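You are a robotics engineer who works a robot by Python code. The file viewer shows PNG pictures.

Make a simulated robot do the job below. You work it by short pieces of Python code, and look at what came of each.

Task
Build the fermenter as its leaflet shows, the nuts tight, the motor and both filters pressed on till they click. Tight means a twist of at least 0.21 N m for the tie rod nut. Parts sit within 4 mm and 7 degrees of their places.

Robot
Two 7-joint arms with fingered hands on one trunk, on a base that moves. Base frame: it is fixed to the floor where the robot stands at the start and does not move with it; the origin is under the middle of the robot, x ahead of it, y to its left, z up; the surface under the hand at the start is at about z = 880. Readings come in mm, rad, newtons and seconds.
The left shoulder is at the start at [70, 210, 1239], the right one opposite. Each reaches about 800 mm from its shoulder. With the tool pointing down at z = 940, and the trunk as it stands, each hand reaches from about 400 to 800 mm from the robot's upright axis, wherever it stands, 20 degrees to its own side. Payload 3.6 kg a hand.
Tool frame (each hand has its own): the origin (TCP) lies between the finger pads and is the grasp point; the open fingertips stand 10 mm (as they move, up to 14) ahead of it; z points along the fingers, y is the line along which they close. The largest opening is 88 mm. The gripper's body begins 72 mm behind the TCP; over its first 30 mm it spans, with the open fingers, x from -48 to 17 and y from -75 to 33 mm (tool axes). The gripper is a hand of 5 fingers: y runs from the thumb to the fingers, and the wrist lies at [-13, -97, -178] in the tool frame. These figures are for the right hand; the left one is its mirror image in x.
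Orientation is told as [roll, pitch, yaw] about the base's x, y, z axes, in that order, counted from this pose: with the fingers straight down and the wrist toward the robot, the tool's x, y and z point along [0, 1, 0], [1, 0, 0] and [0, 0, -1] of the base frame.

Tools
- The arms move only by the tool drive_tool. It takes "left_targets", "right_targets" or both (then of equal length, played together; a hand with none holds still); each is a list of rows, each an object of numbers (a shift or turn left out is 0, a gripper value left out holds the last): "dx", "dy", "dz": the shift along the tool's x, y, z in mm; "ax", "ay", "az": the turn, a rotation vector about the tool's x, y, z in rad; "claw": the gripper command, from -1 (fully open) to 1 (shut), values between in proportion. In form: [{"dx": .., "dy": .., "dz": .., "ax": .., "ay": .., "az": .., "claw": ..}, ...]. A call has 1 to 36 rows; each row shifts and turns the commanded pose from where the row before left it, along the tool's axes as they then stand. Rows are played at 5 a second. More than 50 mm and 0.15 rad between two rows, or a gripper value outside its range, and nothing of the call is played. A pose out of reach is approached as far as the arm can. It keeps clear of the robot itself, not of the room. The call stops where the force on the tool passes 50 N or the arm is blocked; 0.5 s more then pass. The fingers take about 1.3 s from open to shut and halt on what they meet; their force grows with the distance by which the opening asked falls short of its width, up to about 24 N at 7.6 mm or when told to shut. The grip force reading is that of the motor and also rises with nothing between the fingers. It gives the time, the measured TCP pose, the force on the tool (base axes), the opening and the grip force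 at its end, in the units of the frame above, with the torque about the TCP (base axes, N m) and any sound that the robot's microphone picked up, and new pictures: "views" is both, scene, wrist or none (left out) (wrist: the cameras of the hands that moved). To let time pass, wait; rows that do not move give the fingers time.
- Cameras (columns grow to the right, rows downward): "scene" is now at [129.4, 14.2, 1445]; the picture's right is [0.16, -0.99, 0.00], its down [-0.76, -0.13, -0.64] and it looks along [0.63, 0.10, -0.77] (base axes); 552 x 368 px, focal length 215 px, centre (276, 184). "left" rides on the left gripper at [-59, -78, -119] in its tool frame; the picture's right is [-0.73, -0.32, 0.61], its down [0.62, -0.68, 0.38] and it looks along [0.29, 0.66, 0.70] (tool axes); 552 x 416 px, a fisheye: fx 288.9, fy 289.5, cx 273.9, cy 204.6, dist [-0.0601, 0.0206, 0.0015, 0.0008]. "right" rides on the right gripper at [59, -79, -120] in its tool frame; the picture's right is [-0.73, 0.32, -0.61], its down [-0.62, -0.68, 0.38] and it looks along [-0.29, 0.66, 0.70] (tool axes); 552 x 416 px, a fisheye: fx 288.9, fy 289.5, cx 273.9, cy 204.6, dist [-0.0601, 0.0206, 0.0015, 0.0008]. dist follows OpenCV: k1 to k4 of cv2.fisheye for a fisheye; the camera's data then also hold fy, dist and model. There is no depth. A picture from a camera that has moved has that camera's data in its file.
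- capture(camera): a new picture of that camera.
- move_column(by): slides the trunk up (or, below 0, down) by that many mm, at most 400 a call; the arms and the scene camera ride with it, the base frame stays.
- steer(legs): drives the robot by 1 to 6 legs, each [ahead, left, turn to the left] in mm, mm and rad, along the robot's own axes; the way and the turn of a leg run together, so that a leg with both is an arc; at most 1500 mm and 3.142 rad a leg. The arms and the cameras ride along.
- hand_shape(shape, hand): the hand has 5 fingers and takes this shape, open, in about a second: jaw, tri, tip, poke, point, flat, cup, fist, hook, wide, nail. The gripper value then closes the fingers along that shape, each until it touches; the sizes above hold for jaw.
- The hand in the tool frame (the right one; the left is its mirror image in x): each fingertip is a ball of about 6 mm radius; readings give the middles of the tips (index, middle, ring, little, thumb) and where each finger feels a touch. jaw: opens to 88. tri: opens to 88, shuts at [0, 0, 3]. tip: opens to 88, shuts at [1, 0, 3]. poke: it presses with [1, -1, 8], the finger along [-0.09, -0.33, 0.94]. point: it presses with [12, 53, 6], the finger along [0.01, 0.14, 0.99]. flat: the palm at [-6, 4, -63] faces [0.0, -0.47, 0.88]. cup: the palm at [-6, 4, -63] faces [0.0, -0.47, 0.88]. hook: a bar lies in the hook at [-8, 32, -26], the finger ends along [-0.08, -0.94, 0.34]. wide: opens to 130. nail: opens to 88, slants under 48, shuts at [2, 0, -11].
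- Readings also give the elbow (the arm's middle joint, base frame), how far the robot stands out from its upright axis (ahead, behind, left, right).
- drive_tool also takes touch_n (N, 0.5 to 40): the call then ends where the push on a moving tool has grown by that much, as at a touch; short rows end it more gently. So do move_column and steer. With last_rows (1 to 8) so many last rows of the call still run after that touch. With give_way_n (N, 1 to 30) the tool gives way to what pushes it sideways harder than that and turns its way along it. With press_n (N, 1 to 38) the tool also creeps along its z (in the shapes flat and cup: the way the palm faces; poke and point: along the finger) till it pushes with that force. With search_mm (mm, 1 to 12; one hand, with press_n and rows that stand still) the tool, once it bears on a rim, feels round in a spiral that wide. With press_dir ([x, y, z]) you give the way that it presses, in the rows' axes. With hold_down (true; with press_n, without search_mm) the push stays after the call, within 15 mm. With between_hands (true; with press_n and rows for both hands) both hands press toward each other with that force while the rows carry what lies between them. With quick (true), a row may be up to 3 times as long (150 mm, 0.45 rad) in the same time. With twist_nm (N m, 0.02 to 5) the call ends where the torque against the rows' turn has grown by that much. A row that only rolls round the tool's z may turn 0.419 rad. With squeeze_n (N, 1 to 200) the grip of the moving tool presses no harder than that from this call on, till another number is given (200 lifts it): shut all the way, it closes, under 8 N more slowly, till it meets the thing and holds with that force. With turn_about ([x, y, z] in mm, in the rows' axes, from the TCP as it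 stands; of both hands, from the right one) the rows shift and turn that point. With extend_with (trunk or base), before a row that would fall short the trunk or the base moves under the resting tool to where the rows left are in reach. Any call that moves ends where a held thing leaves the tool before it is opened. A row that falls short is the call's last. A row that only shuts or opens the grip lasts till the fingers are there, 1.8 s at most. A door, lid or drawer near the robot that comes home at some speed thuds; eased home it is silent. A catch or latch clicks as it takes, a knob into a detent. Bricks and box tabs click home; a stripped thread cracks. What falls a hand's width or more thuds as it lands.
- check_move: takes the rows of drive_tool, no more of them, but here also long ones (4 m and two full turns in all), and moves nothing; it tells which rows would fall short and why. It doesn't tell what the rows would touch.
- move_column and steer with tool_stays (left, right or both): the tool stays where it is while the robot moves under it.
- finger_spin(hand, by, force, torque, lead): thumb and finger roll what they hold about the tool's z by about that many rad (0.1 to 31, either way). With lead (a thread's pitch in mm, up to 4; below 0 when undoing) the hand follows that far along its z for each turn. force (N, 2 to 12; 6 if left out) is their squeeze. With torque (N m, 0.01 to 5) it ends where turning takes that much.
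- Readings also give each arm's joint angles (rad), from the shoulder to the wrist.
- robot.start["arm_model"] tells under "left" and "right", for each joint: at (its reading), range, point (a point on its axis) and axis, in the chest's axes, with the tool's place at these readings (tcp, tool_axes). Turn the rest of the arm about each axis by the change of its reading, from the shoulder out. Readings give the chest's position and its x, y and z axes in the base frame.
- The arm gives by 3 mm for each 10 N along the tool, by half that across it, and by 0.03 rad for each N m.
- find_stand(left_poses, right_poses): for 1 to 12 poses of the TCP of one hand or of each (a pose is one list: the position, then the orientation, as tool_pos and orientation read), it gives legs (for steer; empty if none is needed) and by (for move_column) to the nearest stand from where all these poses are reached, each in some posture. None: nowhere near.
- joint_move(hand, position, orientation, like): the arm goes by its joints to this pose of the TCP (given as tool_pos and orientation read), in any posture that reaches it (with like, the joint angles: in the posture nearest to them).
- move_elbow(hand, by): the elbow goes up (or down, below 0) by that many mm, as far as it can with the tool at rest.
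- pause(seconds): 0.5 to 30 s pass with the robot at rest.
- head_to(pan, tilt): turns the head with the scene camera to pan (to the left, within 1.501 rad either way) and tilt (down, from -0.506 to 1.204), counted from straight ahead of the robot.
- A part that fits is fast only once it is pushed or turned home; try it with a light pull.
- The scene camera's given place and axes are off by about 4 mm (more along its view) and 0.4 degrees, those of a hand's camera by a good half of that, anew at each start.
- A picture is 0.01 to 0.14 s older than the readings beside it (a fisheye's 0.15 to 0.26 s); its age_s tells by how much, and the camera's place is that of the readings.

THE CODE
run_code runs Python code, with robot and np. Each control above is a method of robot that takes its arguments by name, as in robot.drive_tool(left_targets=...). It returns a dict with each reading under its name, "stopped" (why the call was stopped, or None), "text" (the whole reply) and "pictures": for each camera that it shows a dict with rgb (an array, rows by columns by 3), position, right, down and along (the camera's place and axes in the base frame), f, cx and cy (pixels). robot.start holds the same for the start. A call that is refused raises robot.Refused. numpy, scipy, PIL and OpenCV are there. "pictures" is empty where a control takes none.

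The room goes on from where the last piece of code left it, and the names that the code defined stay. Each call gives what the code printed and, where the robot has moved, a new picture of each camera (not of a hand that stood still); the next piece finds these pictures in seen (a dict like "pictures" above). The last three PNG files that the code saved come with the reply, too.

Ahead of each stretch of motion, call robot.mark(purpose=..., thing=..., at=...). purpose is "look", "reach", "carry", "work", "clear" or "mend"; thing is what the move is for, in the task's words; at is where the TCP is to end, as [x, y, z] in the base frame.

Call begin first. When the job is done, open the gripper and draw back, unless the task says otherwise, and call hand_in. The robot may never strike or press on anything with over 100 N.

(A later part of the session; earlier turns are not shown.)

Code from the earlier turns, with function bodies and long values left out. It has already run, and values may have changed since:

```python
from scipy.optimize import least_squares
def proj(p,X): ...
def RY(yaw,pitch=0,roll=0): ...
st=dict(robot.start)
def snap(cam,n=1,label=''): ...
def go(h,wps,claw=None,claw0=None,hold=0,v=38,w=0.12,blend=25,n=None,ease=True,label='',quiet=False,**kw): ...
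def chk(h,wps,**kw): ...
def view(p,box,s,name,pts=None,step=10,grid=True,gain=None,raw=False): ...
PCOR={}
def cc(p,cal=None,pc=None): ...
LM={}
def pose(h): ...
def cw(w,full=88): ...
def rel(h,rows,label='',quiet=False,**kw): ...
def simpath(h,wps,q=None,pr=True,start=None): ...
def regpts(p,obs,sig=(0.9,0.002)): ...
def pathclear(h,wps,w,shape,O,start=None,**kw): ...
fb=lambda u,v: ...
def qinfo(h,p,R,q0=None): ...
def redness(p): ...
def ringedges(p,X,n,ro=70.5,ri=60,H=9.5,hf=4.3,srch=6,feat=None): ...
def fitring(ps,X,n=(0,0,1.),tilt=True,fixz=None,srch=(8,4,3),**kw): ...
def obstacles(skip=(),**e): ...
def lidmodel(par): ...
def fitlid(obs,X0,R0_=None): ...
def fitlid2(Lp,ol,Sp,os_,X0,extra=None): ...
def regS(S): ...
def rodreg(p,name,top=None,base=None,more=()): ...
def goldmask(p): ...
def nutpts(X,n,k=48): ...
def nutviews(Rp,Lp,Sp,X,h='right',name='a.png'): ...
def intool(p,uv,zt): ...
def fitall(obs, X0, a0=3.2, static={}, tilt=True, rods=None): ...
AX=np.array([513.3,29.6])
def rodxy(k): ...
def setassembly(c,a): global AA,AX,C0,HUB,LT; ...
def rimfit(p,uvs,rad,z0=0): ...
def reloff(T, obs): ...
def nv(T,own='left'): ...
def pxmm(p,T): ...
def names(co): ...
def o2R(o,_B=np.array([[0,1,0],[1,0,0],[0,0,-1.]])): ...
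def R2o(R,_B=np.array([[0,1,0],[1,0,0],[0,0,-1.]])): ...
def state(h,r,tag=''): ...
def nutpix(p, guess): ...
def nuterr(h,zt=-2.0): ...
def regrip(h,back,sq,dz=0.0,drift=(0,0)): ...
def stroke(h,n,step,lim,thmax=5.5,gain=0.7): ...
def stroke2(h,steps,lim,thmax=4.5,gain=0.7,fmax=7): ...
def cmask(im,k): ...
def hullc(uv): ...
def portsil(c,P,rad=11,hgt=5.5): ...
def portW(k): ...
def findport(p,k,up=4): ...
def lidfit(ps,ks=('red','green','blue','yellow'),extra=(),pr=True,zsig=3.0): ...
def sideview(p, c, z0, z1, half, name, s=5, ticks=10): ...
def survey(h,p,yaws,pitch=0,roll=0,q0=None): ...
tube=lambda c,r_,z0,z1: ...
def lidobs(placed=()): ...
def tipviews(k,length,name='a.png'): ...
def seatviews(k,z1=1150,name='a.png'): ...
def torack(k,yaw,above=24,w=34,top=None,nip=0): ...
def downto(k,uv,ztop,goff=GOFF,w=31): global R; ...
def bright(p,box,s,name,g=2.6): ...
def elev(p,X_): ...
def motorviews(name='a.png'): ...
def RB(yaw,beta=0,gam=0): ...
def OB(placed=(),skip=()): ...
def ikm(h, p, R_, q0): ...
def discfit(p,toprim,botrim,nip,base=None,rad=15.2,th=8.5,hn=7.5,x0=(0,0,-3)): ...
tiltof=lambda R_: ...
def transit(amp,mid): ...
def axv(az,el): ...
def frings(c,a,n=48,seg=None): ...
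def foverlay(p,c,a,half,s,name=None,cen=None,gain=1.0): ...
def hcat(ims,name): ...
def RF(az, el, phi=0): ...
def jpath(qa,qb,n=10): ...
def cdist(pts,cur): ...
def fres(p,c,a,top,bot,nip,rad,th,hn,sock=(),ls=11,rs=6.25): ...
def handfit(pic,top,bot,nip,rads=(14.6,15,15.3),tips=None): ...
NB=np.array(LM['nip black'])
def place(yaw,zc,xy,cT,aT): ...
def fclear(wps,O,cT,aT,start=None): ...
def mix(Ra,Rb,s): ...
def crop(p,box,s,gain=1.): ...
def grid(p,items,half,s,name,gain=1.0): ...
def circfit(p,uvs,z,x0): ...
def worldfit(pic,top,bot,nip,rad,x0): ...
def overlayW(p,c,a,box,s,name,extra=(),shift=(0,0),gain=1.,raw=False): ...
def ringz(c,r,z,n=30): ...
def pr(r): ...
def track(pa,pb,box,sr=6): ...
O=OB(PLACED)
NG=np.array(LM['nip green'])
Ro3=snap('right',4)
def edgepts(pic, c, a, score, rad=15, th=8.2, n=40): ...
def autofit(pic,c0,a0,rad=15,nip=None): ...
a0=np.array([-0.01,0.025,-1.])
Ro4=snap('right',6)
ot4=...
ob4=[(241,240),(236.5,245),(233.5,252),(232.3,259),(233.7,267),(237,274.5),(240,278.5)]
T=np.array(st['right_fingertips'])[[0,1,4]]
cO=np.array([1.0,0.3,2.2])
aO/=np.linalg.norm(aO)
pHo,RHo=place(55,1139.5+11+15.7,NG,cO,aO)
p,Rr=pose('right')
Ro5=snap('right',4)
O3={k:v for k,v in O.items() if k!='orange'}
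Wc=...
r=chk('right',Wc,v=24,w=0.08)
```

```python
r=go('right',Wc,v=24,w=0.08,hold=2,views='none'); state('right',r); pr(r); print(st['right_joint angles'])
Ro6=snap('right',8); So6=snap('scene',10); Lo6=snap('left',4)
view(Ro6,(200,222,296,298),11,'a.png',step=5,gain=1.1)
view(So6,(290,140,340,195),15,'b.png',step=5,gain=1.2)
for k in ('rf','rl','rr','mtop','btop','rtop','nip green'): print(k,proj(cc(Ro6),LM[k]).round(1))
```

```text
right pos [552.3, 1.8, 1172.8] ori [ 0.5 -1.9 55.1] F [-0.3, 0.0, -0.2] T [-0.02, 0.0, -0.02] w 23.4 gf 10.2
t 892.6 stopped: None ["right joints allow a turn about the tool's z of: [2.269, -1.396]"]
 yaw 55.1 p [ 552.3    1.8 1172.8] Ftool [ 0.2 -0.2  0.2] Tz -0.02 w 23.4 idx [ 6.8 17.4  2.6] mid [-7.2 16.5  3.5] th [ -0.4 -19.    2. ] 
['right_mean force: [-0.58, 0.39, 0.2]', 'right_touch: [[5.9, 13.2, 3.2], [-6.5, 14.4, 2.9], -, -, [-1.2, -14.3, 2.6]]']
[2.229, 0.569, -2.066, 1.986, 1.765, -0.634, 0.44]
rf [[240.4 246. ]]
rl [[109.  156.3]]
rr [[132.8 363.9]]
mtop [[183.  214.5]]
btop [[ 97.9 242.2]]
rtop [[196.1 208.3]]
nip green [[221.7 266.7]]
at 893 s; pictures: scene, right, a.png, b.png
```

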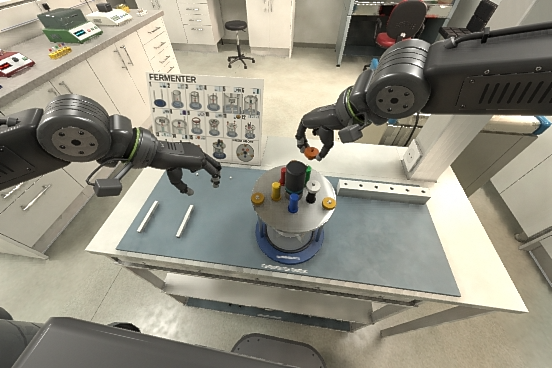

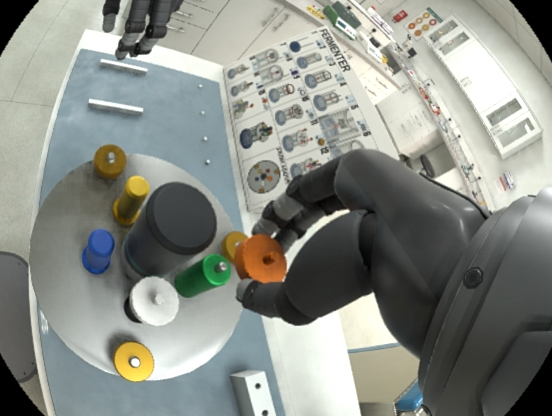

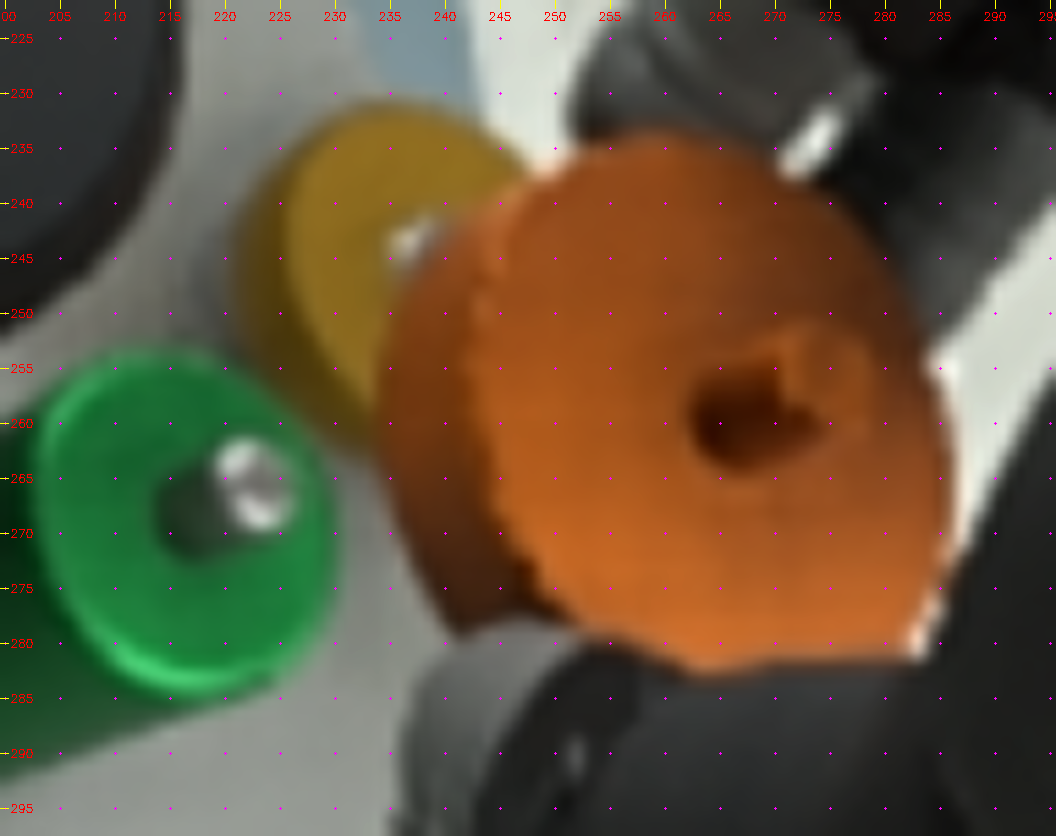

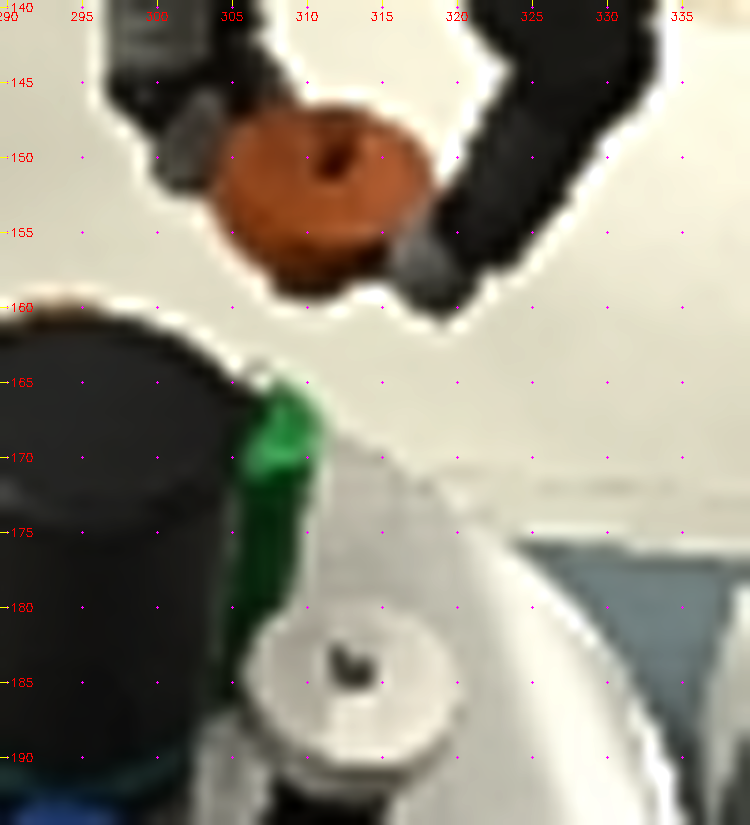

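```python
grid(Ro6,[((111,157),12),((135,362),12),((100,241),18),((158,299),14)],12,19,'a.png',gain=1.1)
view(Ro6,(145,175,225,255),10,'b.png',step=5,gain=1.8)
```

```text
at 893 s; pictures: _t.png, a.png, b.png
```

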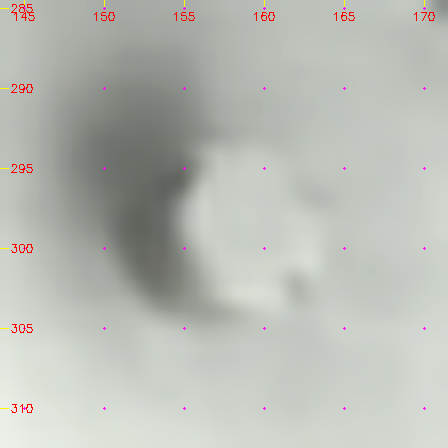

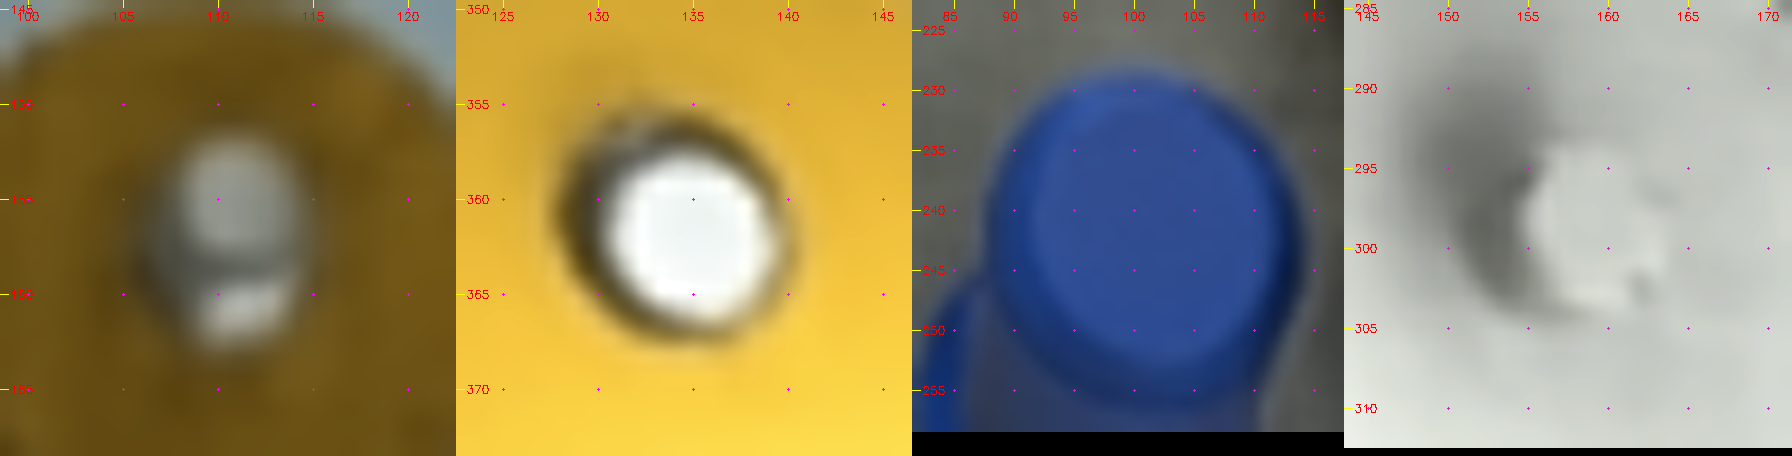

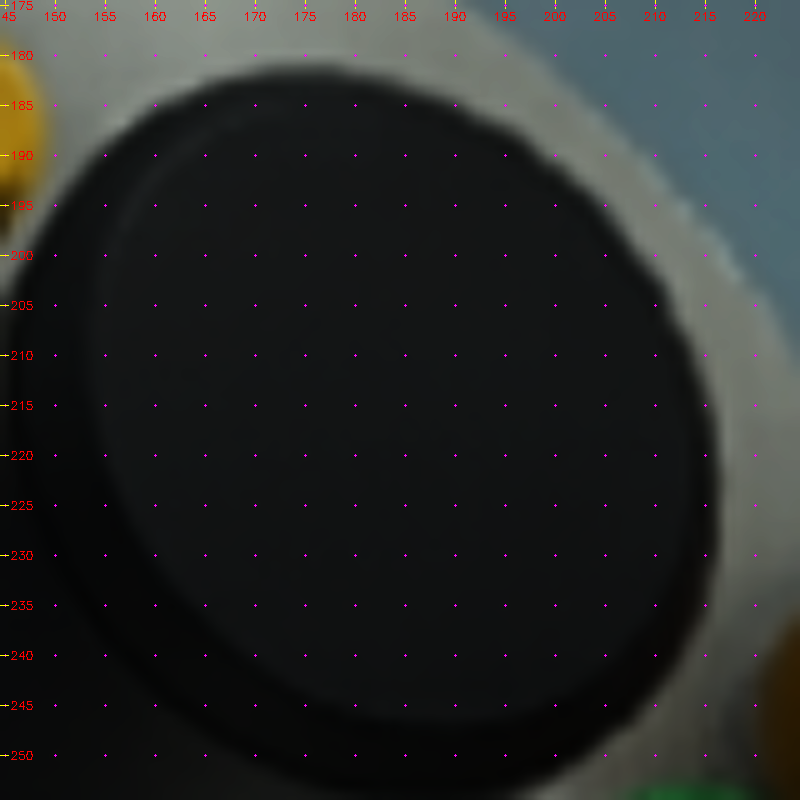

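```python
mt=[(153.3,210),(155,199),(161,189.5),(172,184.3),(184,184.8),(197,190.5),(207,200),(213,214),(213,228),(208,239),(199,245),(188,246.7),(175,244),(164,236),(156,223)]
x,e=circfit(Ro6,mt,1164.5,[509,27,18]); um=proj(cc(Ro6),[x[0],x[1],1164.5])[0]; print(x,e,um)
uN=(222.6,265.4)
obs=[(LM['rl'],(111,154.8)),(LM['rr'],(135,361.9)),(LM['btop'],(101.3,241)),(LM['mtop'],um),(NG,uN),(np.r_[NB[:2],1131.5],(158.8,298.5))]
regpts(Ro6,obs,(2,.004))
ot6=[(252,235.2),(258,233.2),(264,233.8),(271,237.3),(277.5,243),(282.5,250.5),(285.7,258),(286.5,266),(285,274),(263,282.8),(256,279.8),(250,275.8),(245.5,269),(242.8,260),(242,252),(243.8,244)]
ob6=[(241.5,241),(237,246),(234.5,252),(233.5,259),(235,267),(238,274),(240.5,278)]
T=np.array(st['right_fingertips'])[[0,1,4]]
o6=handfit(Ro6,ot6,ob6,(274.4,256.2),(14.55,14.7,14.85,15),T)
NGs=NG.copy()
def onzc(p,uv,z):
    s=least_squares(lambda x:proj(cc(p),[x[0],x[1],z])[0]-uv,[540,0]); return np.r_[s.x,z]
NGs=onzc(Ro6,uN,1139.5); print('nipple in this picture',NGs.round(1))
gt=[(203,262),(207,255.5),(213,253),(220,254.8),(226,260),(229.8,268),(229.5,276),(225,282.5),(218,284.8),(211,282.5),(205,276),(202.7,268)]
print('green head top',circfit(Ro6,gt,1131,[543,6,8]))
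for rad in (14.55,14.7,14.85):
    c,a,e=worldfit(Ro6,ot6,ob6,(274.4,256.2),rad,[550,2,1170]); print(rad,c.round(1),np.degrees(a[:2]).round(1),'socket-nipple',(c-a*15.7-NGs).round(1))
    cs=cc(So6); print('    scene: disc top',(proj(cs,c+a*4.2)-proj(cs,NGs))[0].round(1),'socket end',(proj(cs,c-a*15.7)-proj(cs,NGs))[0].round(1))
print('scene predictions: green nipple',proj(cs,NGs).round(1),'head top',proj(cs,np.r_[NGs[:2],1131]).round(1),'white top',proj(cs,np.r_[NB[:2],1123.7]).round(1),'mtop',proj(cs,LM['mtop']).round(1))
```

```text
[509.93  27.16  17.7 ] 0.337546071311428 [184.48 214.2 ]
reg right [-0.46 -0.5  -2.12] [-0.25 -0.06 -0.07] res [-0.   1.2 -0.1  0.  -0.7  0.4  0.9 -0.2  0.7  0.1 -1.3 -1.7]
14.55 centre [ 1.2 -0.7  0.5] axis lean x,y deg [0.5 3.4] rms 0.52
    tips: height over mid-plane [-1.  -2.1 -2.6] radial [19.1 19.3 18.2]
14.7 centre [0.6 0.1 1.7] axis lean x,y deg [0.5 3.4] rms 0.52
    tips: height over mid-plane [ 0.2 -0.9 -1.4] radial [18.4 18.2 19.1]
14.85 centre [-0.   0.9  3. ] axis lean x,y deg [0.5 3.4] rms 0.52
    tips: height over mid-plane [ 1.4  0.3 -0.2] radial [17.8 17.2 19.9]
15 centre [-0.6  1.7  4.2] axis lean x,y deg [0.5 3.4] rms 0.52
    tips: height over mid-plane [2.6 1.5 1. ] radial [17.3 16.2 20.8]
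nipple in this picture [ 543.1    6.1 1139.5]
green head top (array([543.16,   5.89,  10.5 ]), np.float64(0.3008771768007982))
14.55 [ 546.7   -0.2 1174.4] [0.8 1.6] socket-nipple [ 3.4 -6.8 19.2]
    scene: disc top [  5.4 -14.4] socket end [ 4.4 -7.1]
14.7 [ 547.7    0.1 1173.1] [0.8 1.6] socket-nipple [ 4.3 -6.4 17.9]
    scene: disc top [  5.2 -14.2] socket end [ 4.2 -7. ]
14.85 [ 548.6    0.5 1171.9] [0.8 1.6] socket-nipple [ 5.3 -6.1 16.7]
    scene: disc top [  5.  -14.1] socket end [ 4.  -6.9]
scene predictions: green nipple [[307.1 165.9]] head top [[306.7 168.6]] white top [[313.1 186.7]] mtop [[296.4 167.7]]
at 893 s; pictures: none, as the robot has not moved
```

```python
p,Rr=pose('right'); cO6,aO6,e=worldfit(Ro6,ot6,ob6,(274.4,256.2),14.74,[550,2,1170]); pO6=p.copy()
r=go('right',[(p+[-3.6,4.8,-4],Rr),(p+[-4.6,6.2,-8.5],Rr)],v=4,hold=2,views='none',touch_n=4); state('right',r); p2,R2=pose('right'); print(p2-p)
Ro7=snap('right',8); So7=snap('scene',10)
view(Ro7,(200,222,296,298),11,'a.png',step=5,gain=1.0)
view(So7,(290,145,330,195),16,'b.png',step=5,gain=1.0)
for n,b in (('filter',(245,238,280,272)),('rl',(101,148,121,168)),('rr',(125,352,145,372)),('btop',(86,226,116,258)),('motor',(145,178,220,250)),('green',(202,252,228,287))):
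    print(n,track(Ro6,Ro7,b,sr=18))
```

```text
right pos [545.6, 10.0, 1164.5] ori [ 0.6 -1.7 54.7] F [-0.5, 0.3, 0.5] T [-0.01, -0.01, 0.0] w 23.4 gf 9.5
t 894.2 stopped: None ["right joints allow a turn about the tool's z of: [2.269, -1.571]"]
 yaw 54.7 p [ 545.6   10.  1164.5] Ftool [ 0.6 -0.  -0.5] Tz 0.0 w 23.4 idx [ 6.8 17.4  2.6] mid [-7.2 16.5  3.5] th [ -0.4 -19.    2. ] 
[-6.7  8.2 -8.3]
filter (array([0., 0.]), 0.989)
rl (array([7.  , 3.38]), 0.959)
rr (array([13.62, 12.  ]), 0.966)
btop (array([10.25, 10.38]), 0.83)
motor (array([17.12,  6.  ]), 0.948)
green (array([-0.25, 14.62]), 0.615)
at 894 s; pictures: scene, right, a.png, b.png
```

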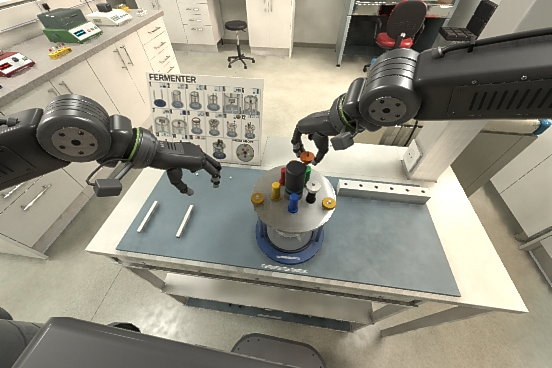

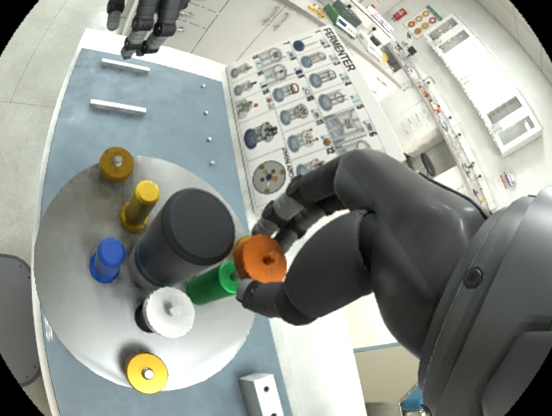

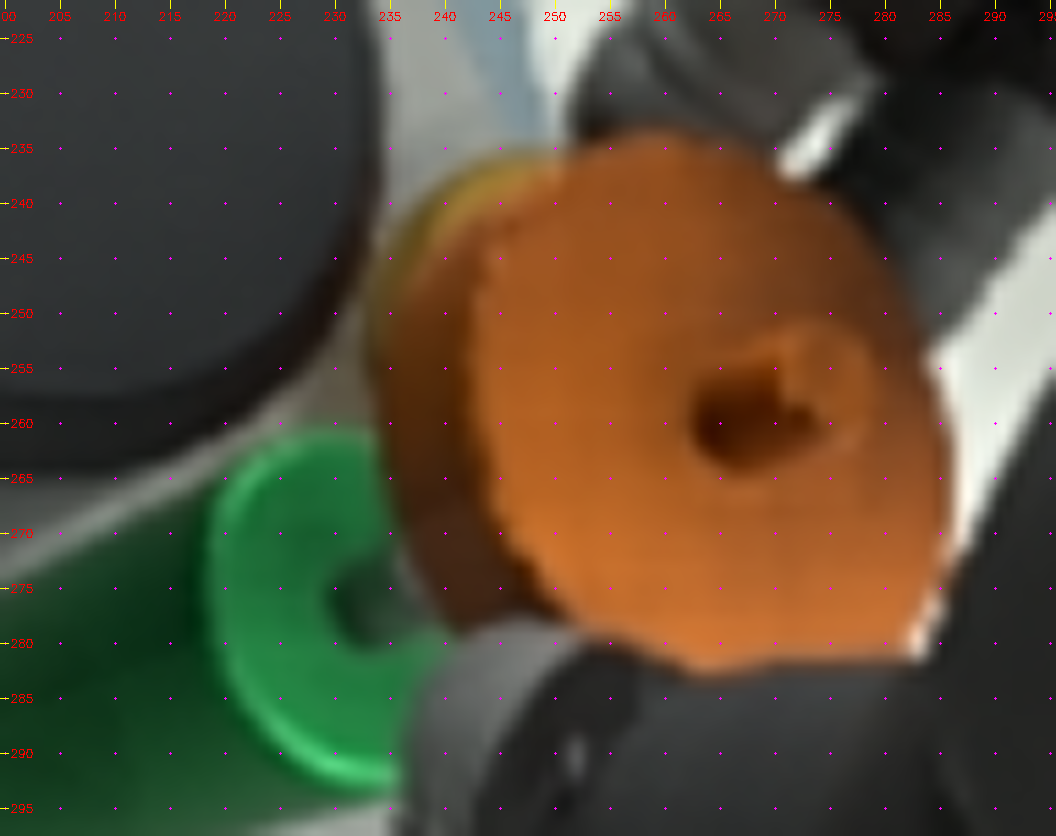

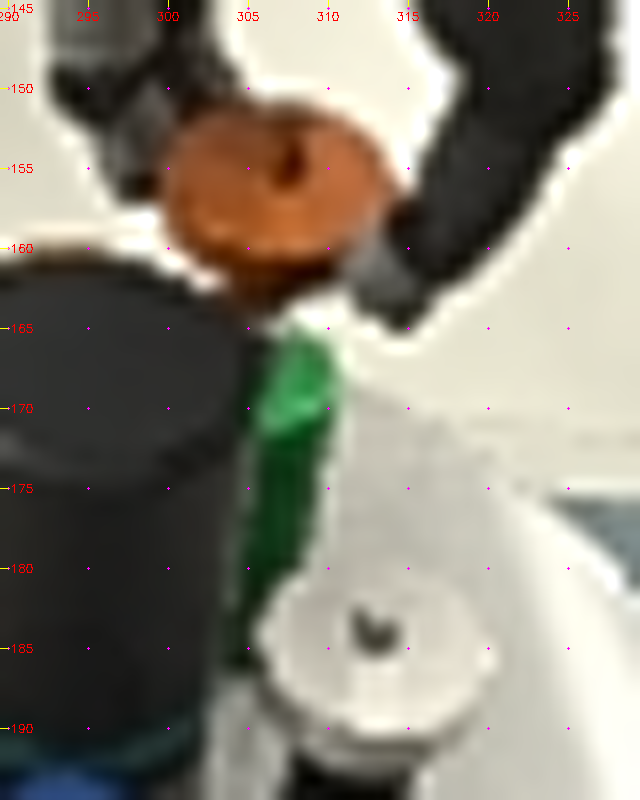

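```python
def lm_from(pic,uv,z): return onzc(pic,uv,z)
# landmarks exactly as the last picture saw them, followed into this one
X=[onzc(Ro6,(111,154.8),1093.6),onzc(Ro6,(135,361.9),1093.6),onzc(Ro6,um,1164.5),onzc(Ro6,(158.8,298.5),1131.5)]
tw=track(Ro6,Ro7,(148,288,168,308),sr=22); print(tw)
U=[np.array((111,154.8))+(7,3.38),np.array((135,361.9))+(13.62,12),um+(17.12,6),np.array((158.8,298.5))+tw[0]]
PCOR[Ro7['id']]=PCOR[Ro6['id']].copy()
gt7=[(218.6,272),(220,266),(224,262),(230,260.3),(219.6,280),(222.5,286.5),(228,291.7),(233,293.3)]
t_=np.linspace(0,2*np.pi,181); ring=np.c_[543.16+10.5*np.cos(t_),5.89+10.5*np.sin(t_),1131+0*t_]
d0=PCOR[Ro6['id']]
def f(d):
    c_=cc(Ro7,None,d); return np.r_[(proj(c_,np.array(X))-np.array(U)).ravel()/.4,np.array(cdist(gt7,proj(c_,ring)))/.6,(d-d0)/np.r_[[2]*3,[.004]*3]]
s=least_squares(f,d0,x_scale=[1,1,1,.002,.002,.002]); PCOR[Ro7['id']]=s.x; print((s.x-d0)[:3].round(1),s.fun[:16].round(1))
for rad in (14.6,14.74,14.9):
    c,a,e=worldfit(Ro7,ot6,ob6,(274.4,256.2),rad,[550,2,1170]); print(rad,c.round(1),np.degrees(a[:2]).round(1),'socket-nipple',(c-a*15.7-NGs).round(1))
print('scene shift of the disc',track(So6,So7,(303,145,319,157),sr=8))
c7,a7,e=worldfit(Ro7,ot6,ob6,(274.4,256.2),14.74,[550,2,1170]); print((proj(cc(So7),c7)-proj(cc(So6),cO6)).round(2))
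```

```text
(array([15.12, 11.5 ]), 0.963)
[-1.3  1.2  0.9] [-0.6 -1.1 -0.7  0.6  0.2  2.2  0.7 -1.2  0.7 -0.4 -0.3 -0.2  0.9 -0.2 -1.3 -1.4]
14.6 [ 542.     7.  1163.5] [1.3 1.2] socket-nipple [-1.4  0.6  8.3]
14.74 [ 542.9    7.3 1162.3] [1.3 1.2] socket-nipple [-0.5  0.9  7.2]
14.9 [ 544.     7.7 1161. ] [1.3 1.2] socket-nipple [0.5 1.3 5.8]
scene shift of the disc (array([-4.25,  4.38]), 0.969)
[[-4.28  4.89]]
at 894 s; pictures: none, as the robot has not moved
```

```python
p7,R7=pose('right'); robot.mark(purpose='work',thing='orange filter',at=[float(v) for v in p7-[0,0,15.7]])
r=go('right',[(p7+[0.3,-0.6,-5],R7),(p7+[0.3,-0.6,-14],R7)],v=2.0,ease=False,blend=2,views='none',touch_n=3); state('right',r); p8,R8=pose('right'); print(p8-p7); pr(r)
Ro8=snap('right',8); So8=snap('scene',8); print('filter in hand',track(Ro7,Ro8,(245,238,280,272)))
hcat([crop(Ro8,(195,215,300,305),9,1.15),crop(So8,(285,140,335,195),14,1.1)],'a.png')
```

```text
right pos [547.7, 7.9, 1151.7] ori [ 0.5 -1.8 54.7] F [0.1, -0.2, -0.5] T [-0.04, 0.0, 0.0] w 23.4 gf 10.1
t 896.2 stopped: None ["right joints allow a turn about the tool's z of: [2.269, -1.571]"]
 yaw 54.7 p [ 547.7    7.9 1151.7] Ftool [-0.2 -0.1  0.5] Tz 0.0 w 23.4 idx [ 6.8 17.4  2.6] mid [-7.2 16.5  3.5] th [ -0.4 -19.    2. ] 
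[  2.1  -2.1 -12.8]
['right_touch: [[6.5, 12.9, 3.4], [-6.1, 14.3, 3.1], -, -, [-0.7, -14.2, 1.6]]']
filter in hand (array([0., 0.]), 0.98)
at 896 s; pictures: scene, right, a.png
```

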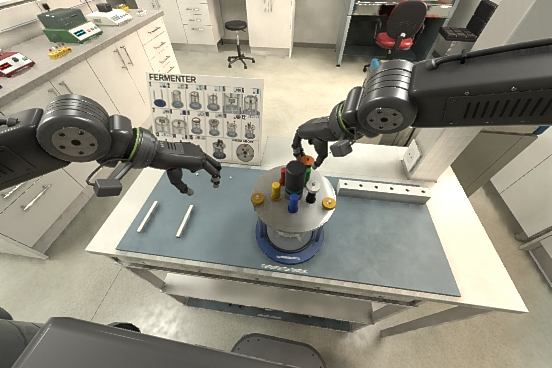

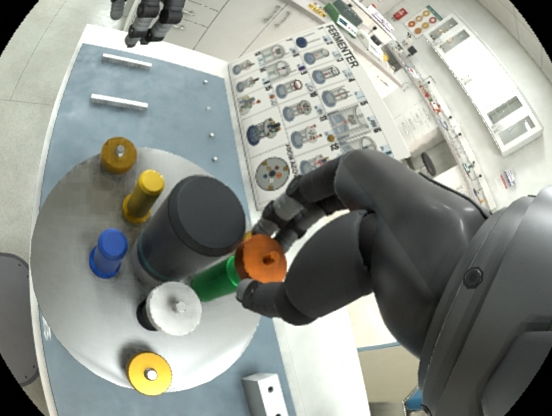

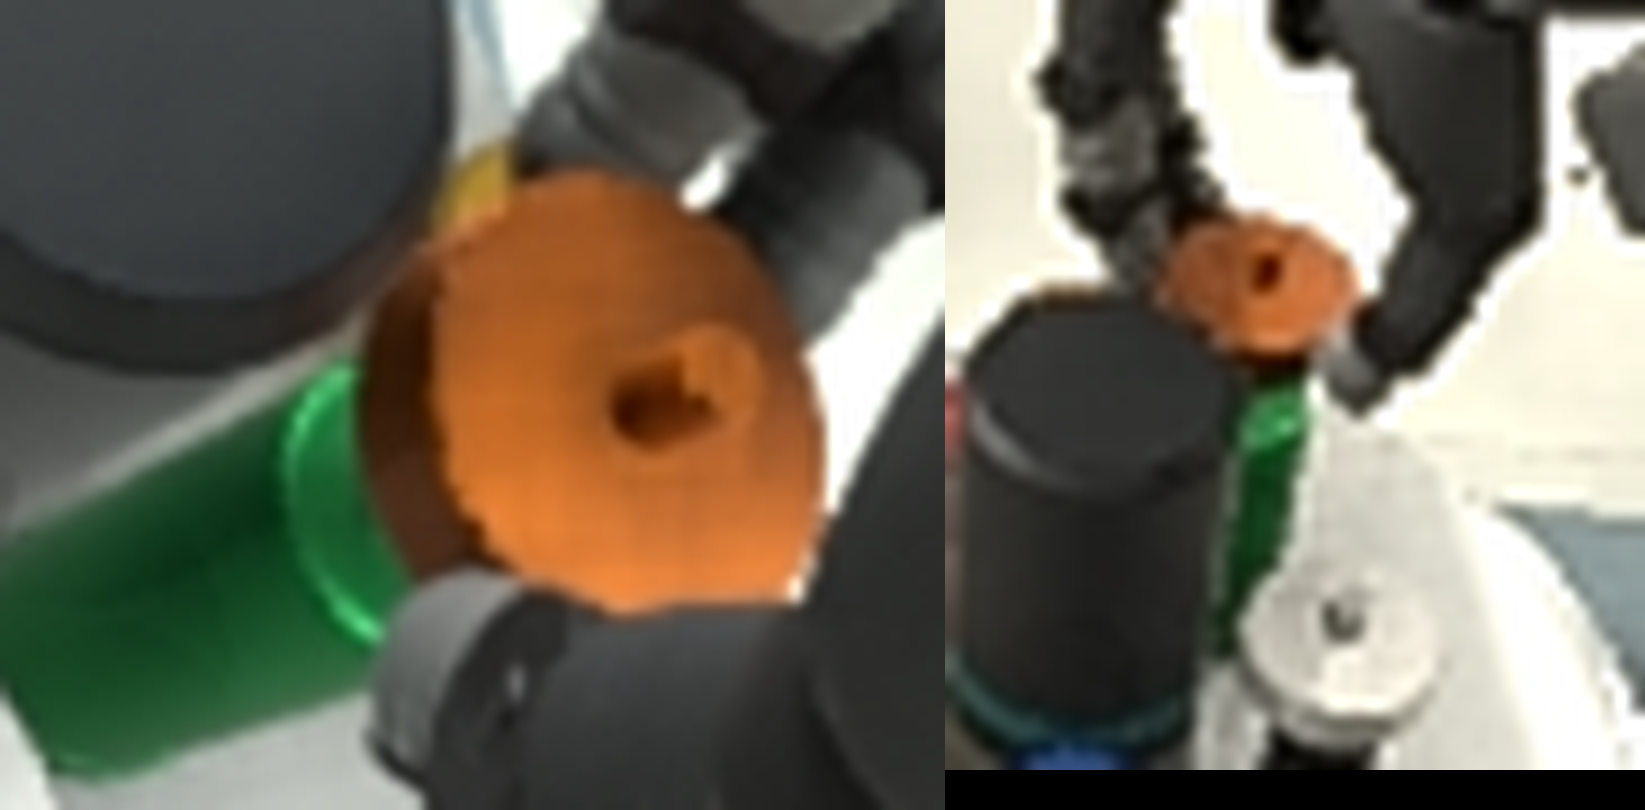

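```python
r=go('right',[(p8+[-0.3,0.3,-9],R8)],claw=1.0,v=1.0,ease=False,views='none',touch_n=11,squeeze_n=18); state('right',r); p9,R9=pose('right'); print(p9-p8); pr(r)
Ro9=snap('right',8); So9=snap('scene',8); print('filter in hand',track(Ro8,Ro9,(245,238,280,272)))
hcat([crop(Ro9,(180,215,300,315),8,1.15),crop(So9,(285,140,335,195),14,1.1)],'a.png')
```

```text
right pos [548.0, 8.8, 1147.4] ori [ 0.5 -1.7 54.7] F [-0.9, 0.0, 3.7] T [-0.06, 0.02, 0.02] w 20.2 gf 18.0
t 898.9 stopped: stopped in row 10 (right hand): the force on the tool changed by as much as was asked; the commanded pose now lies on the row's line, as far along as the tool got ["right joints allow a turn about the tool's z of: [2.269, -1.571]", 'heard: snap', "stopped in row 10 (right hand): the force on the tool changed by as much as was asked; the commanded pose now lies on the row's line, as far along as the tool got"]
 yaw 54.7 p [ 548.     8.8 1147.4] Ftool [ 0.8 -0.4 -3.7] Tz 0.02 w 20.2 idx [ 7.3 16.   4.5] mid [-7.4 16.4  3.7] th [ -0.3 -16.4   2.5] stopped in row 10 (right hand): the force on the tool changed by as much as was asked; the commanded pose now lies on the row's line, as far along as the tool got
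[ 0.3  0.9 -4.3]
['right_touch: [[6.2, 12.9, 3.2], [-7.3, 12.9, 2.1], -, -, [-0.7, -14.7, 2.0]]', 'heard: snap']
filter in hand (array([1.12, 0.5 ]), 0.952)
at 899 s; pictures: scene, right, a.png
```

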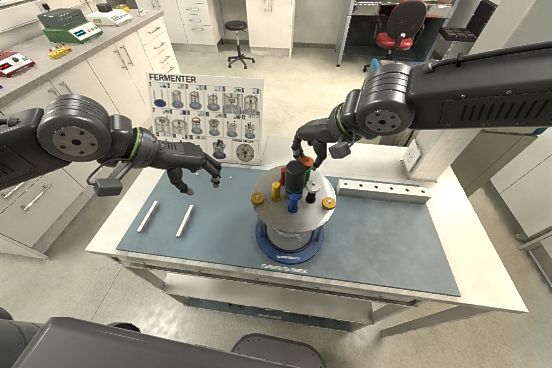

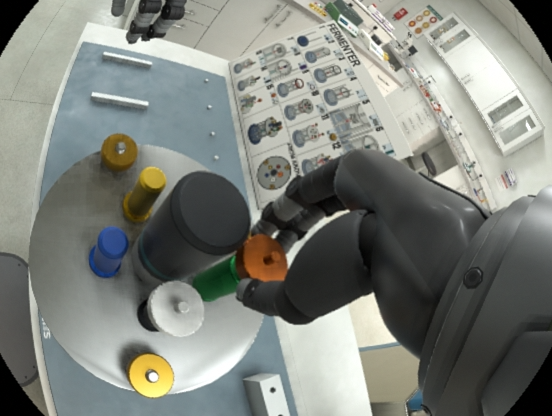

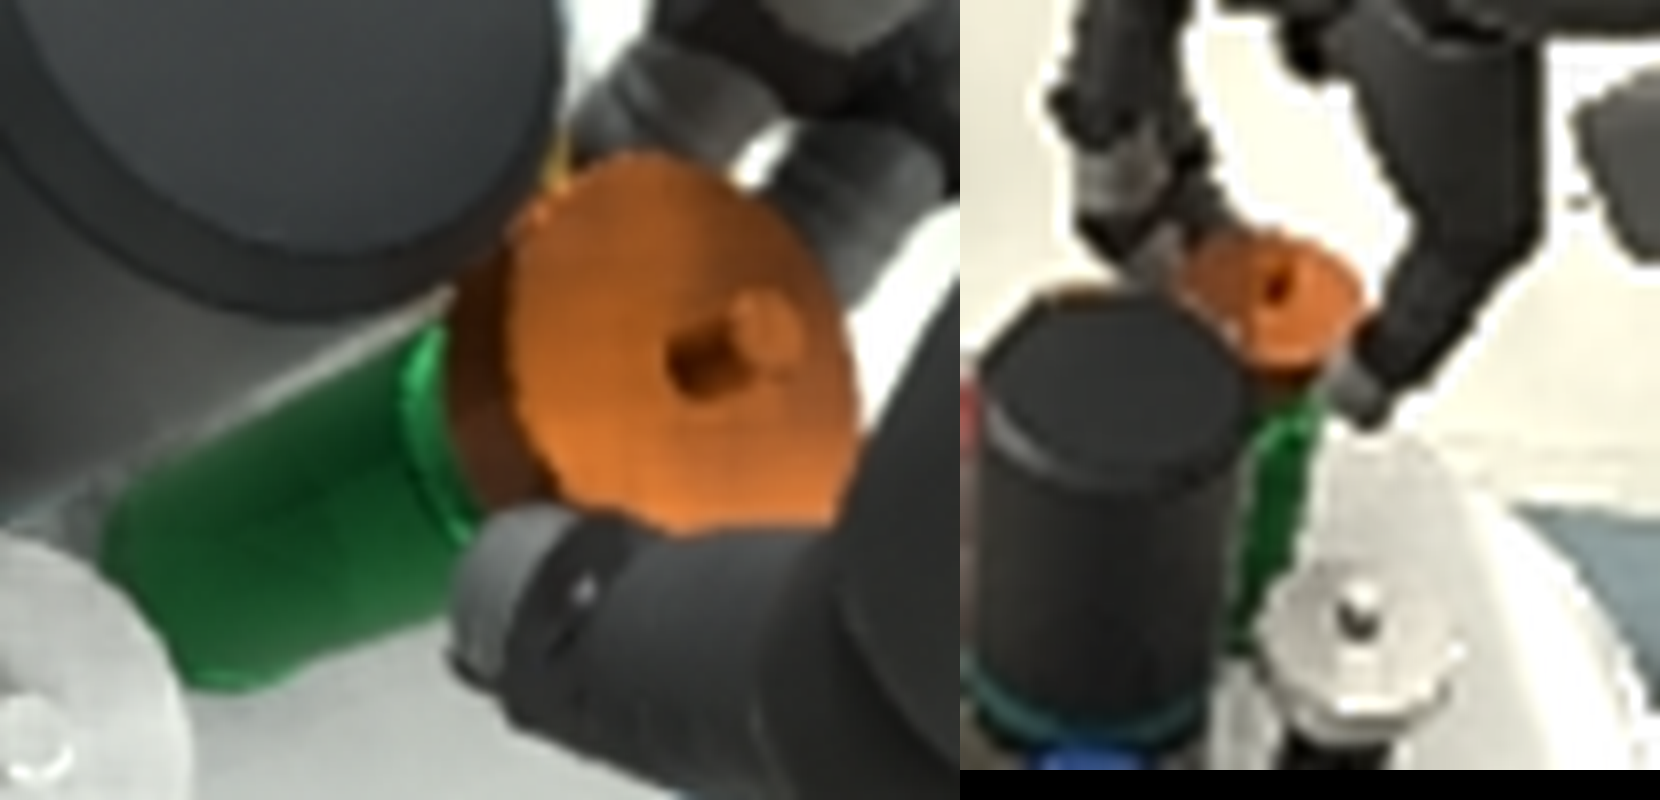

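```python
r=go('right',[(p9+[0,0,6.0],R9)],v=1.2,ease=False,hold=3,views='none',touch_n=7); state('right',r); p10,R10_=pose('right'); print(p10-p9); pr(r)
Ro10=snap('right',8); So10=snap('scene',8)
print('filter',track(Ro9,Ro10,(245,238,280,272)),'head top edge',track(Ro9,Ro10,(226,254,238,282)),'foot',track(Ro9,Ro10,(200,288,218,304)))
hcat([crop(q_,(180,225,295,315),8,1.2) for q_ in (Ro9,Ro10)],'a.png')
```

```text
right pos [546.6, 7.0, 1152.3] ori [ 0.5 -1.7 54.7] F [-0.6, 0.1, 0.0] T [0.02, -0.01, -0.01] w 20.1 gf 18.1
t 900.6 stopped: None ["right joints allow a turn about the tool's z of: [2.269, -1.571]"]
 yaw 54.7 p [ 546.6    7.  1152.3] Ftool [ 0.5 -0.3 -0. ] Tz -0.01 w 20.1 idx [ 7.3 16.   4.5] mid [-7.4 16.4  3.7] th [ -0.3 -16.4   2.5] 
[-1.4 -1.8  4.9]
['right_mean force: [-0.19, -0.25, -0.4]', 'right_touch: [[5.6, 12.4, 4.2], [-6.4, 13.1, 3.7], -, -, [-1.6, -15.0, 2.0]]']
filter (array([-0.88,  0.38]), 0.95) head top edge (array([-0.38, -0.25]), 0.972) foot (array([-2.25, -0.5 ]), 0.992)
at 901 s; pictures: scene, right, a.png
```

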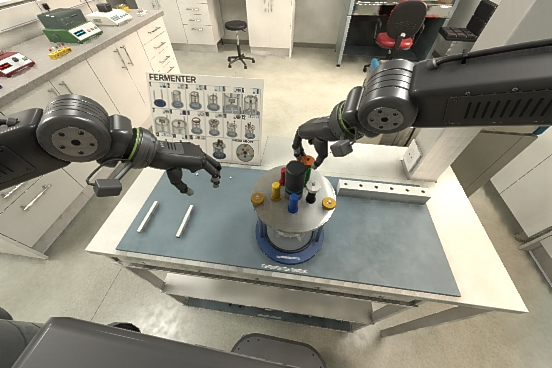

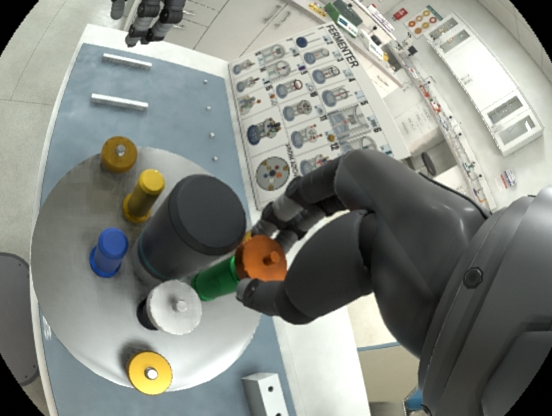

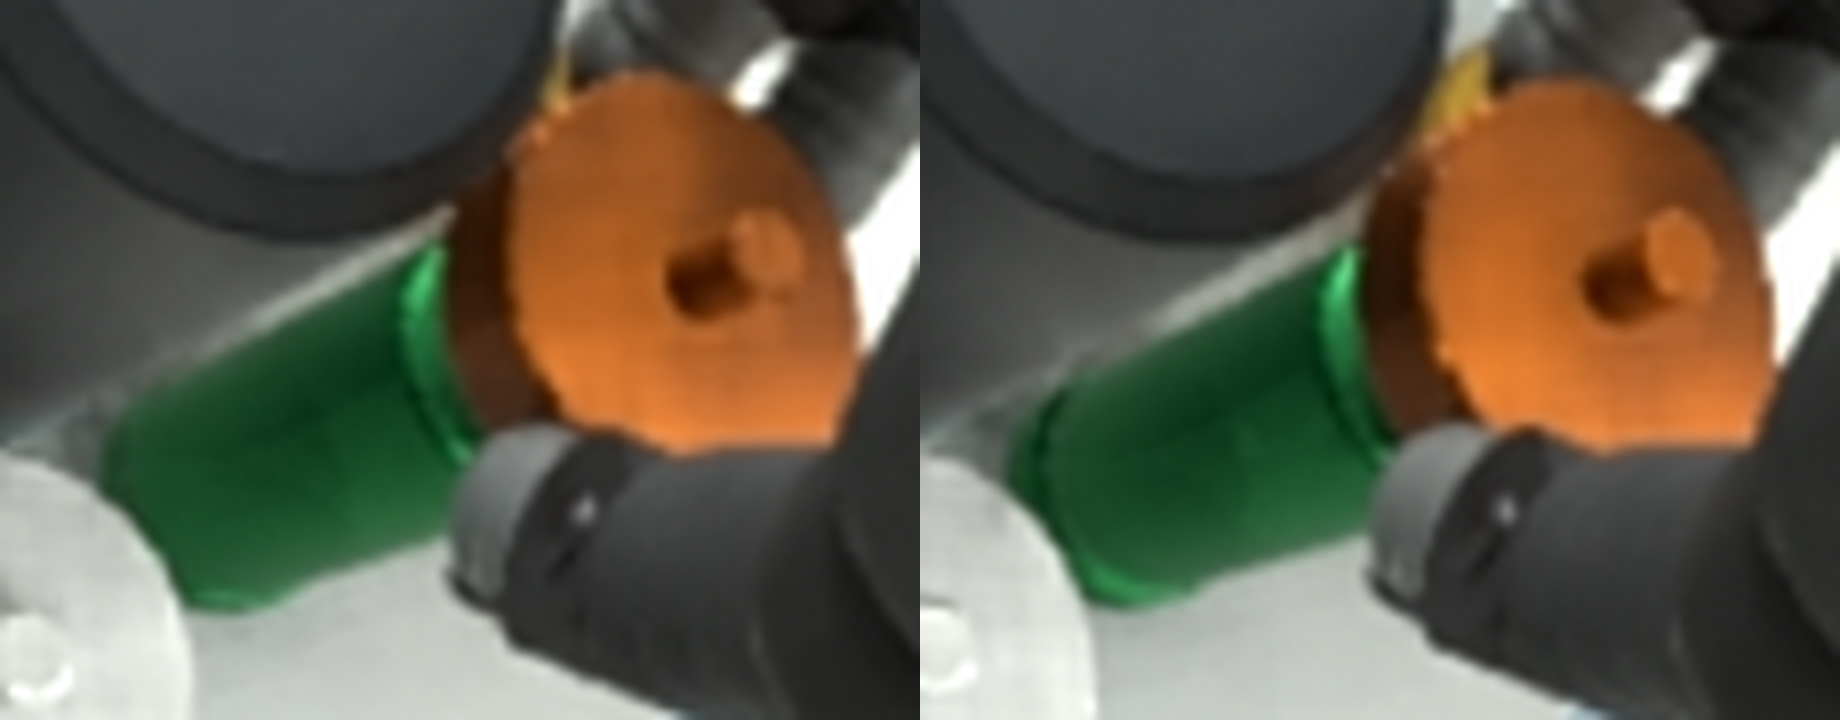

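```python
r=go('right',[(p10+[0.8,1.0,-9.0],R10_)],v=1.5,ease=False,views='none',touch_n=5); state('right',r); p11,R11_=pose('right'); print(p11-p9); pr(r)
assert r['stopped'] is not None and abs(p11[2]-p9[2])<2.5
Ro11=snap('right',4)
pEnd=np.array([575,-170,1190.])
robot.mark(purpose='clear',thing='orange filter',at=[float(v) for v in pEnd])
r=rel('right',[dict(claw=cw(41))],views='none'); state('right',r)
p,Rr=pose('right')
O4=dict(O3); O4['on orange']=tube(NG,15,1142,1151); O4['nip orange']=tube(NG,3,1142,1159)
We=[(p+[0.5,-0.5,32],Rr),(p+[14,-35,52],Rr),(pEnd,RY(60))]
pathclear('right',We,41,'tri',O4,blend=12); r=chk('right',We,v=24,blend=12)
Ro12=snap('right',4)
hcat([crop(q_,(180,225,295,315),8,1.2) for q_ in (Ro11,Ro12)],'a.png')
```

```text
right pos [547.4, 9.0, 1147.6] ori [ 0.5 -1.7 54.7] F [0.2, -0.1, 2.6] T [-0.03, 0.0, -0.01] w 20.1 gf 17.1
t 902.7 stopped: stopped in row 7 (right hand): the force on the tool changed by as much as was asked; the commanded pose now lies on the row's line, as far along as the tool got ["right joints allow a turn about the tool's z of: [2.269, -1.571]", "stopped in row 7 (right hand): the force on the tool changed by as much as was asked; the commanded pose now lies on the row's line, as far along as the tool got"]
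 yaw 54.7 p [ 547.4    9.  1147.6] Ftool [-0.2  0.1 -2.6] Tz -0.01 w 20.1 idx [ 7.3 16.   4.5] mid [-7.4 16.4  3.7] th [ -0.3 -16.4   2.5] stopped in row 7 (right hand): the force on the tool changed by as much as was asked; the commanded pose now lies on the row's line, as far along as the tool got
[-0.6  0.2  0.2]
['right_touch: [[6.0, 12.4, 3.5], [-6.8, 13.6, 3.4], -, -, [-0.6, -14.9, 2.6]]']
right pos [547.6, 8.4, 1147.2] ori [ 0.5 -1.7 54.7] F [0.2, 0.1, 0.5] T [0.01, -0.02, 0.04] w 40.9 gf 0.1
t 904.4 stopped: None ["right joints allow a turn about the tool's z of: [2.269, -1.571]"]
 yaw 54.7 p [ 547.6    8.4 1147.2] Ftool [-0.1  0.2 -0.5] Tz 0.04 w 40.9 idx [ 6.4 26.8  4. ] mid [-7.4 27.   2.9] th [ -0.8 -26.9   2.7] 
   on orange (1.3, 0, [548, 8, 1151], [0, -26, 2])
   nip orange (13.3, 0, [548, 8, 1151], [0, -26, 2])
   in green (16.2, 0, [548, 8, 1151], [0, -26, 2])
   nip green (17.2, 0, [548, 8, 1151], [0, -26, 2])
   in motor (20.3, 1, [548, 8, 1158], [0, -26, 2])
every row is in reach
right fingertips at the last pose, as now bent (base frame): [[582.0, -144.0, 1185.0], [594.0, -151.0, 1186.0], [589.0, -187.0, 1236.0], [598.0, -193.0, 1242.0], [562.0, -195.0, 1187.0]]
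at 904 s; pictures: scene, right, a.png
```

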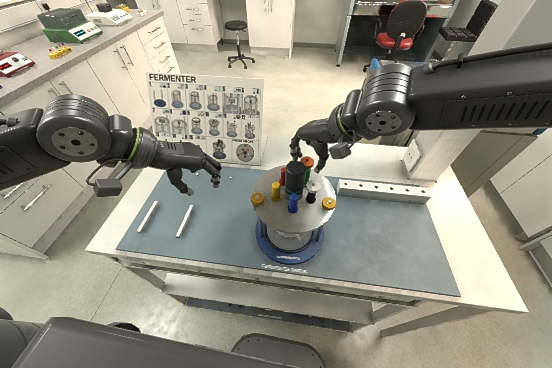

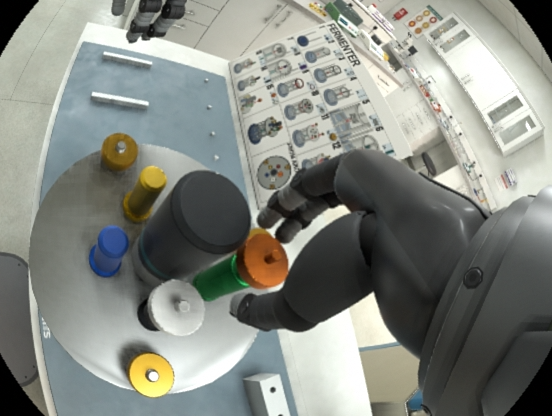

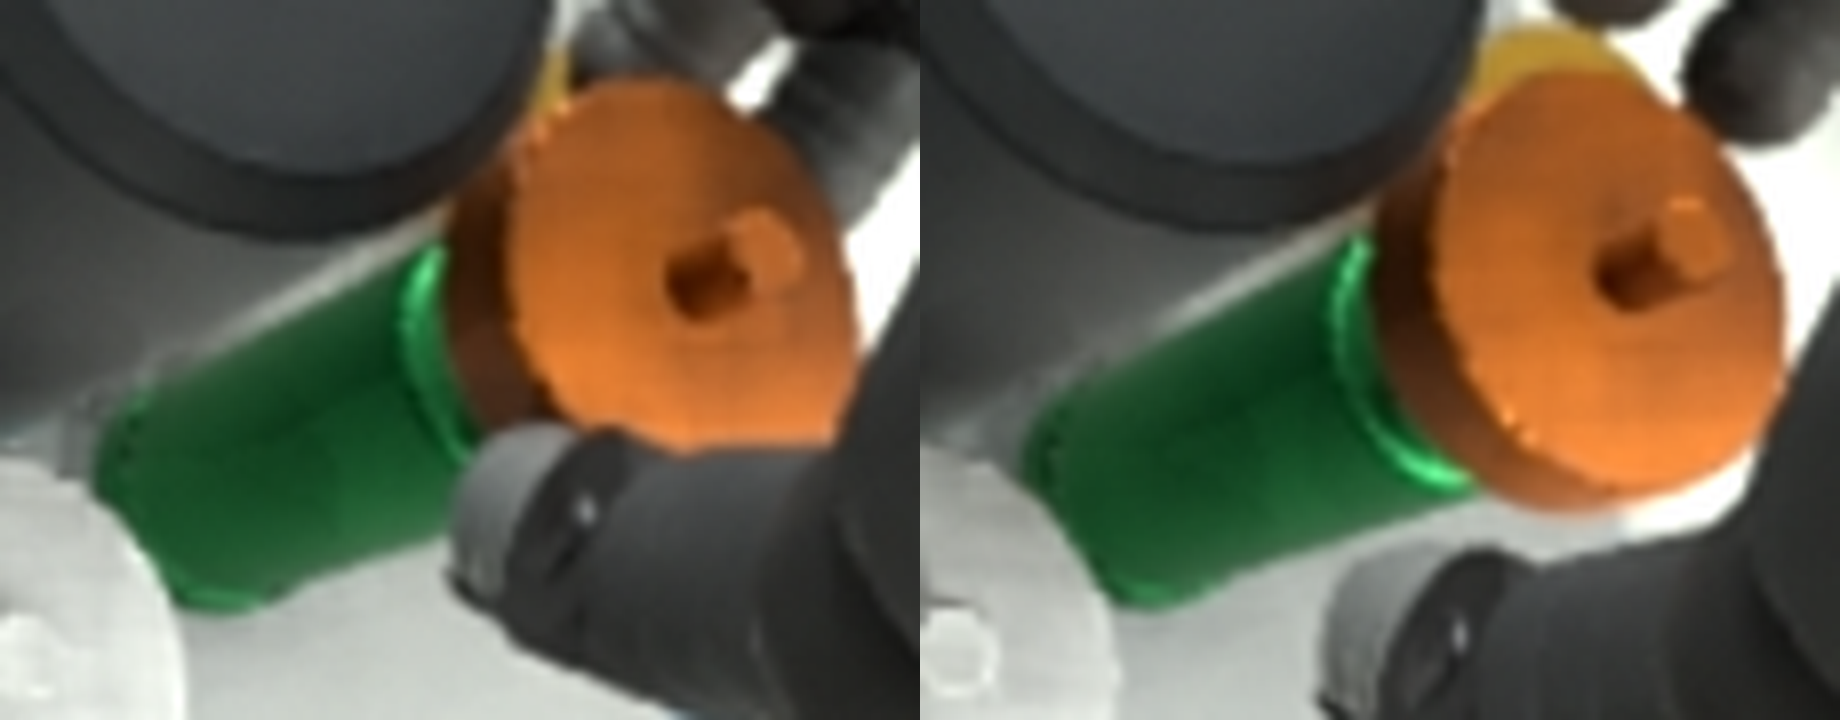

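```python
r=go('right',We,v=22,blend=12,hold=1,views='none'); state('right',r); pr(r)
Rf=snap('right',8); Sf=snap('scene',8); Lf=snap('left',8)
u=proj(cc(Rf),[AX[0],AX[1],1080])[0]; print(u)
a=crop(Rf,(max(0,int(u[0])-110),max(0,int(u[1])-110),max(0,int(u[0])-110)+220,max(0,int(u[1])-110)+260),4)
b=crop(Sf,(235,140,355,280),7); hcat([a,b],'a.png')
crop(Lf,(200,0,480,260),4).save('b.png')
```

```text
right pos [574.9, -171.9, 1189.3] ori [ 0.1 -0.2 60.1] F [-0.7, -1.0, -0.1] T [-0.02, 0.02, 0.0] w 40.9 gf 0.0
t 907.3 stopped: None ["right joints allow a turn about the tool's z of: [2.443, -0.873]"]
 yaw 60.1 p [ 574.9 -171.9 1189.3] Ftool [ 0.1 -1.2  0.1] Tz 0.0 w 40.9 idx [ 6.4 26.8  4. ] mid [-7.4 27.   2.9] th [ -0.8 -26.9   2.7] 
[]
[146.03  94.76]
at 907 s; pictures: scene, right, a.png, b.png
```

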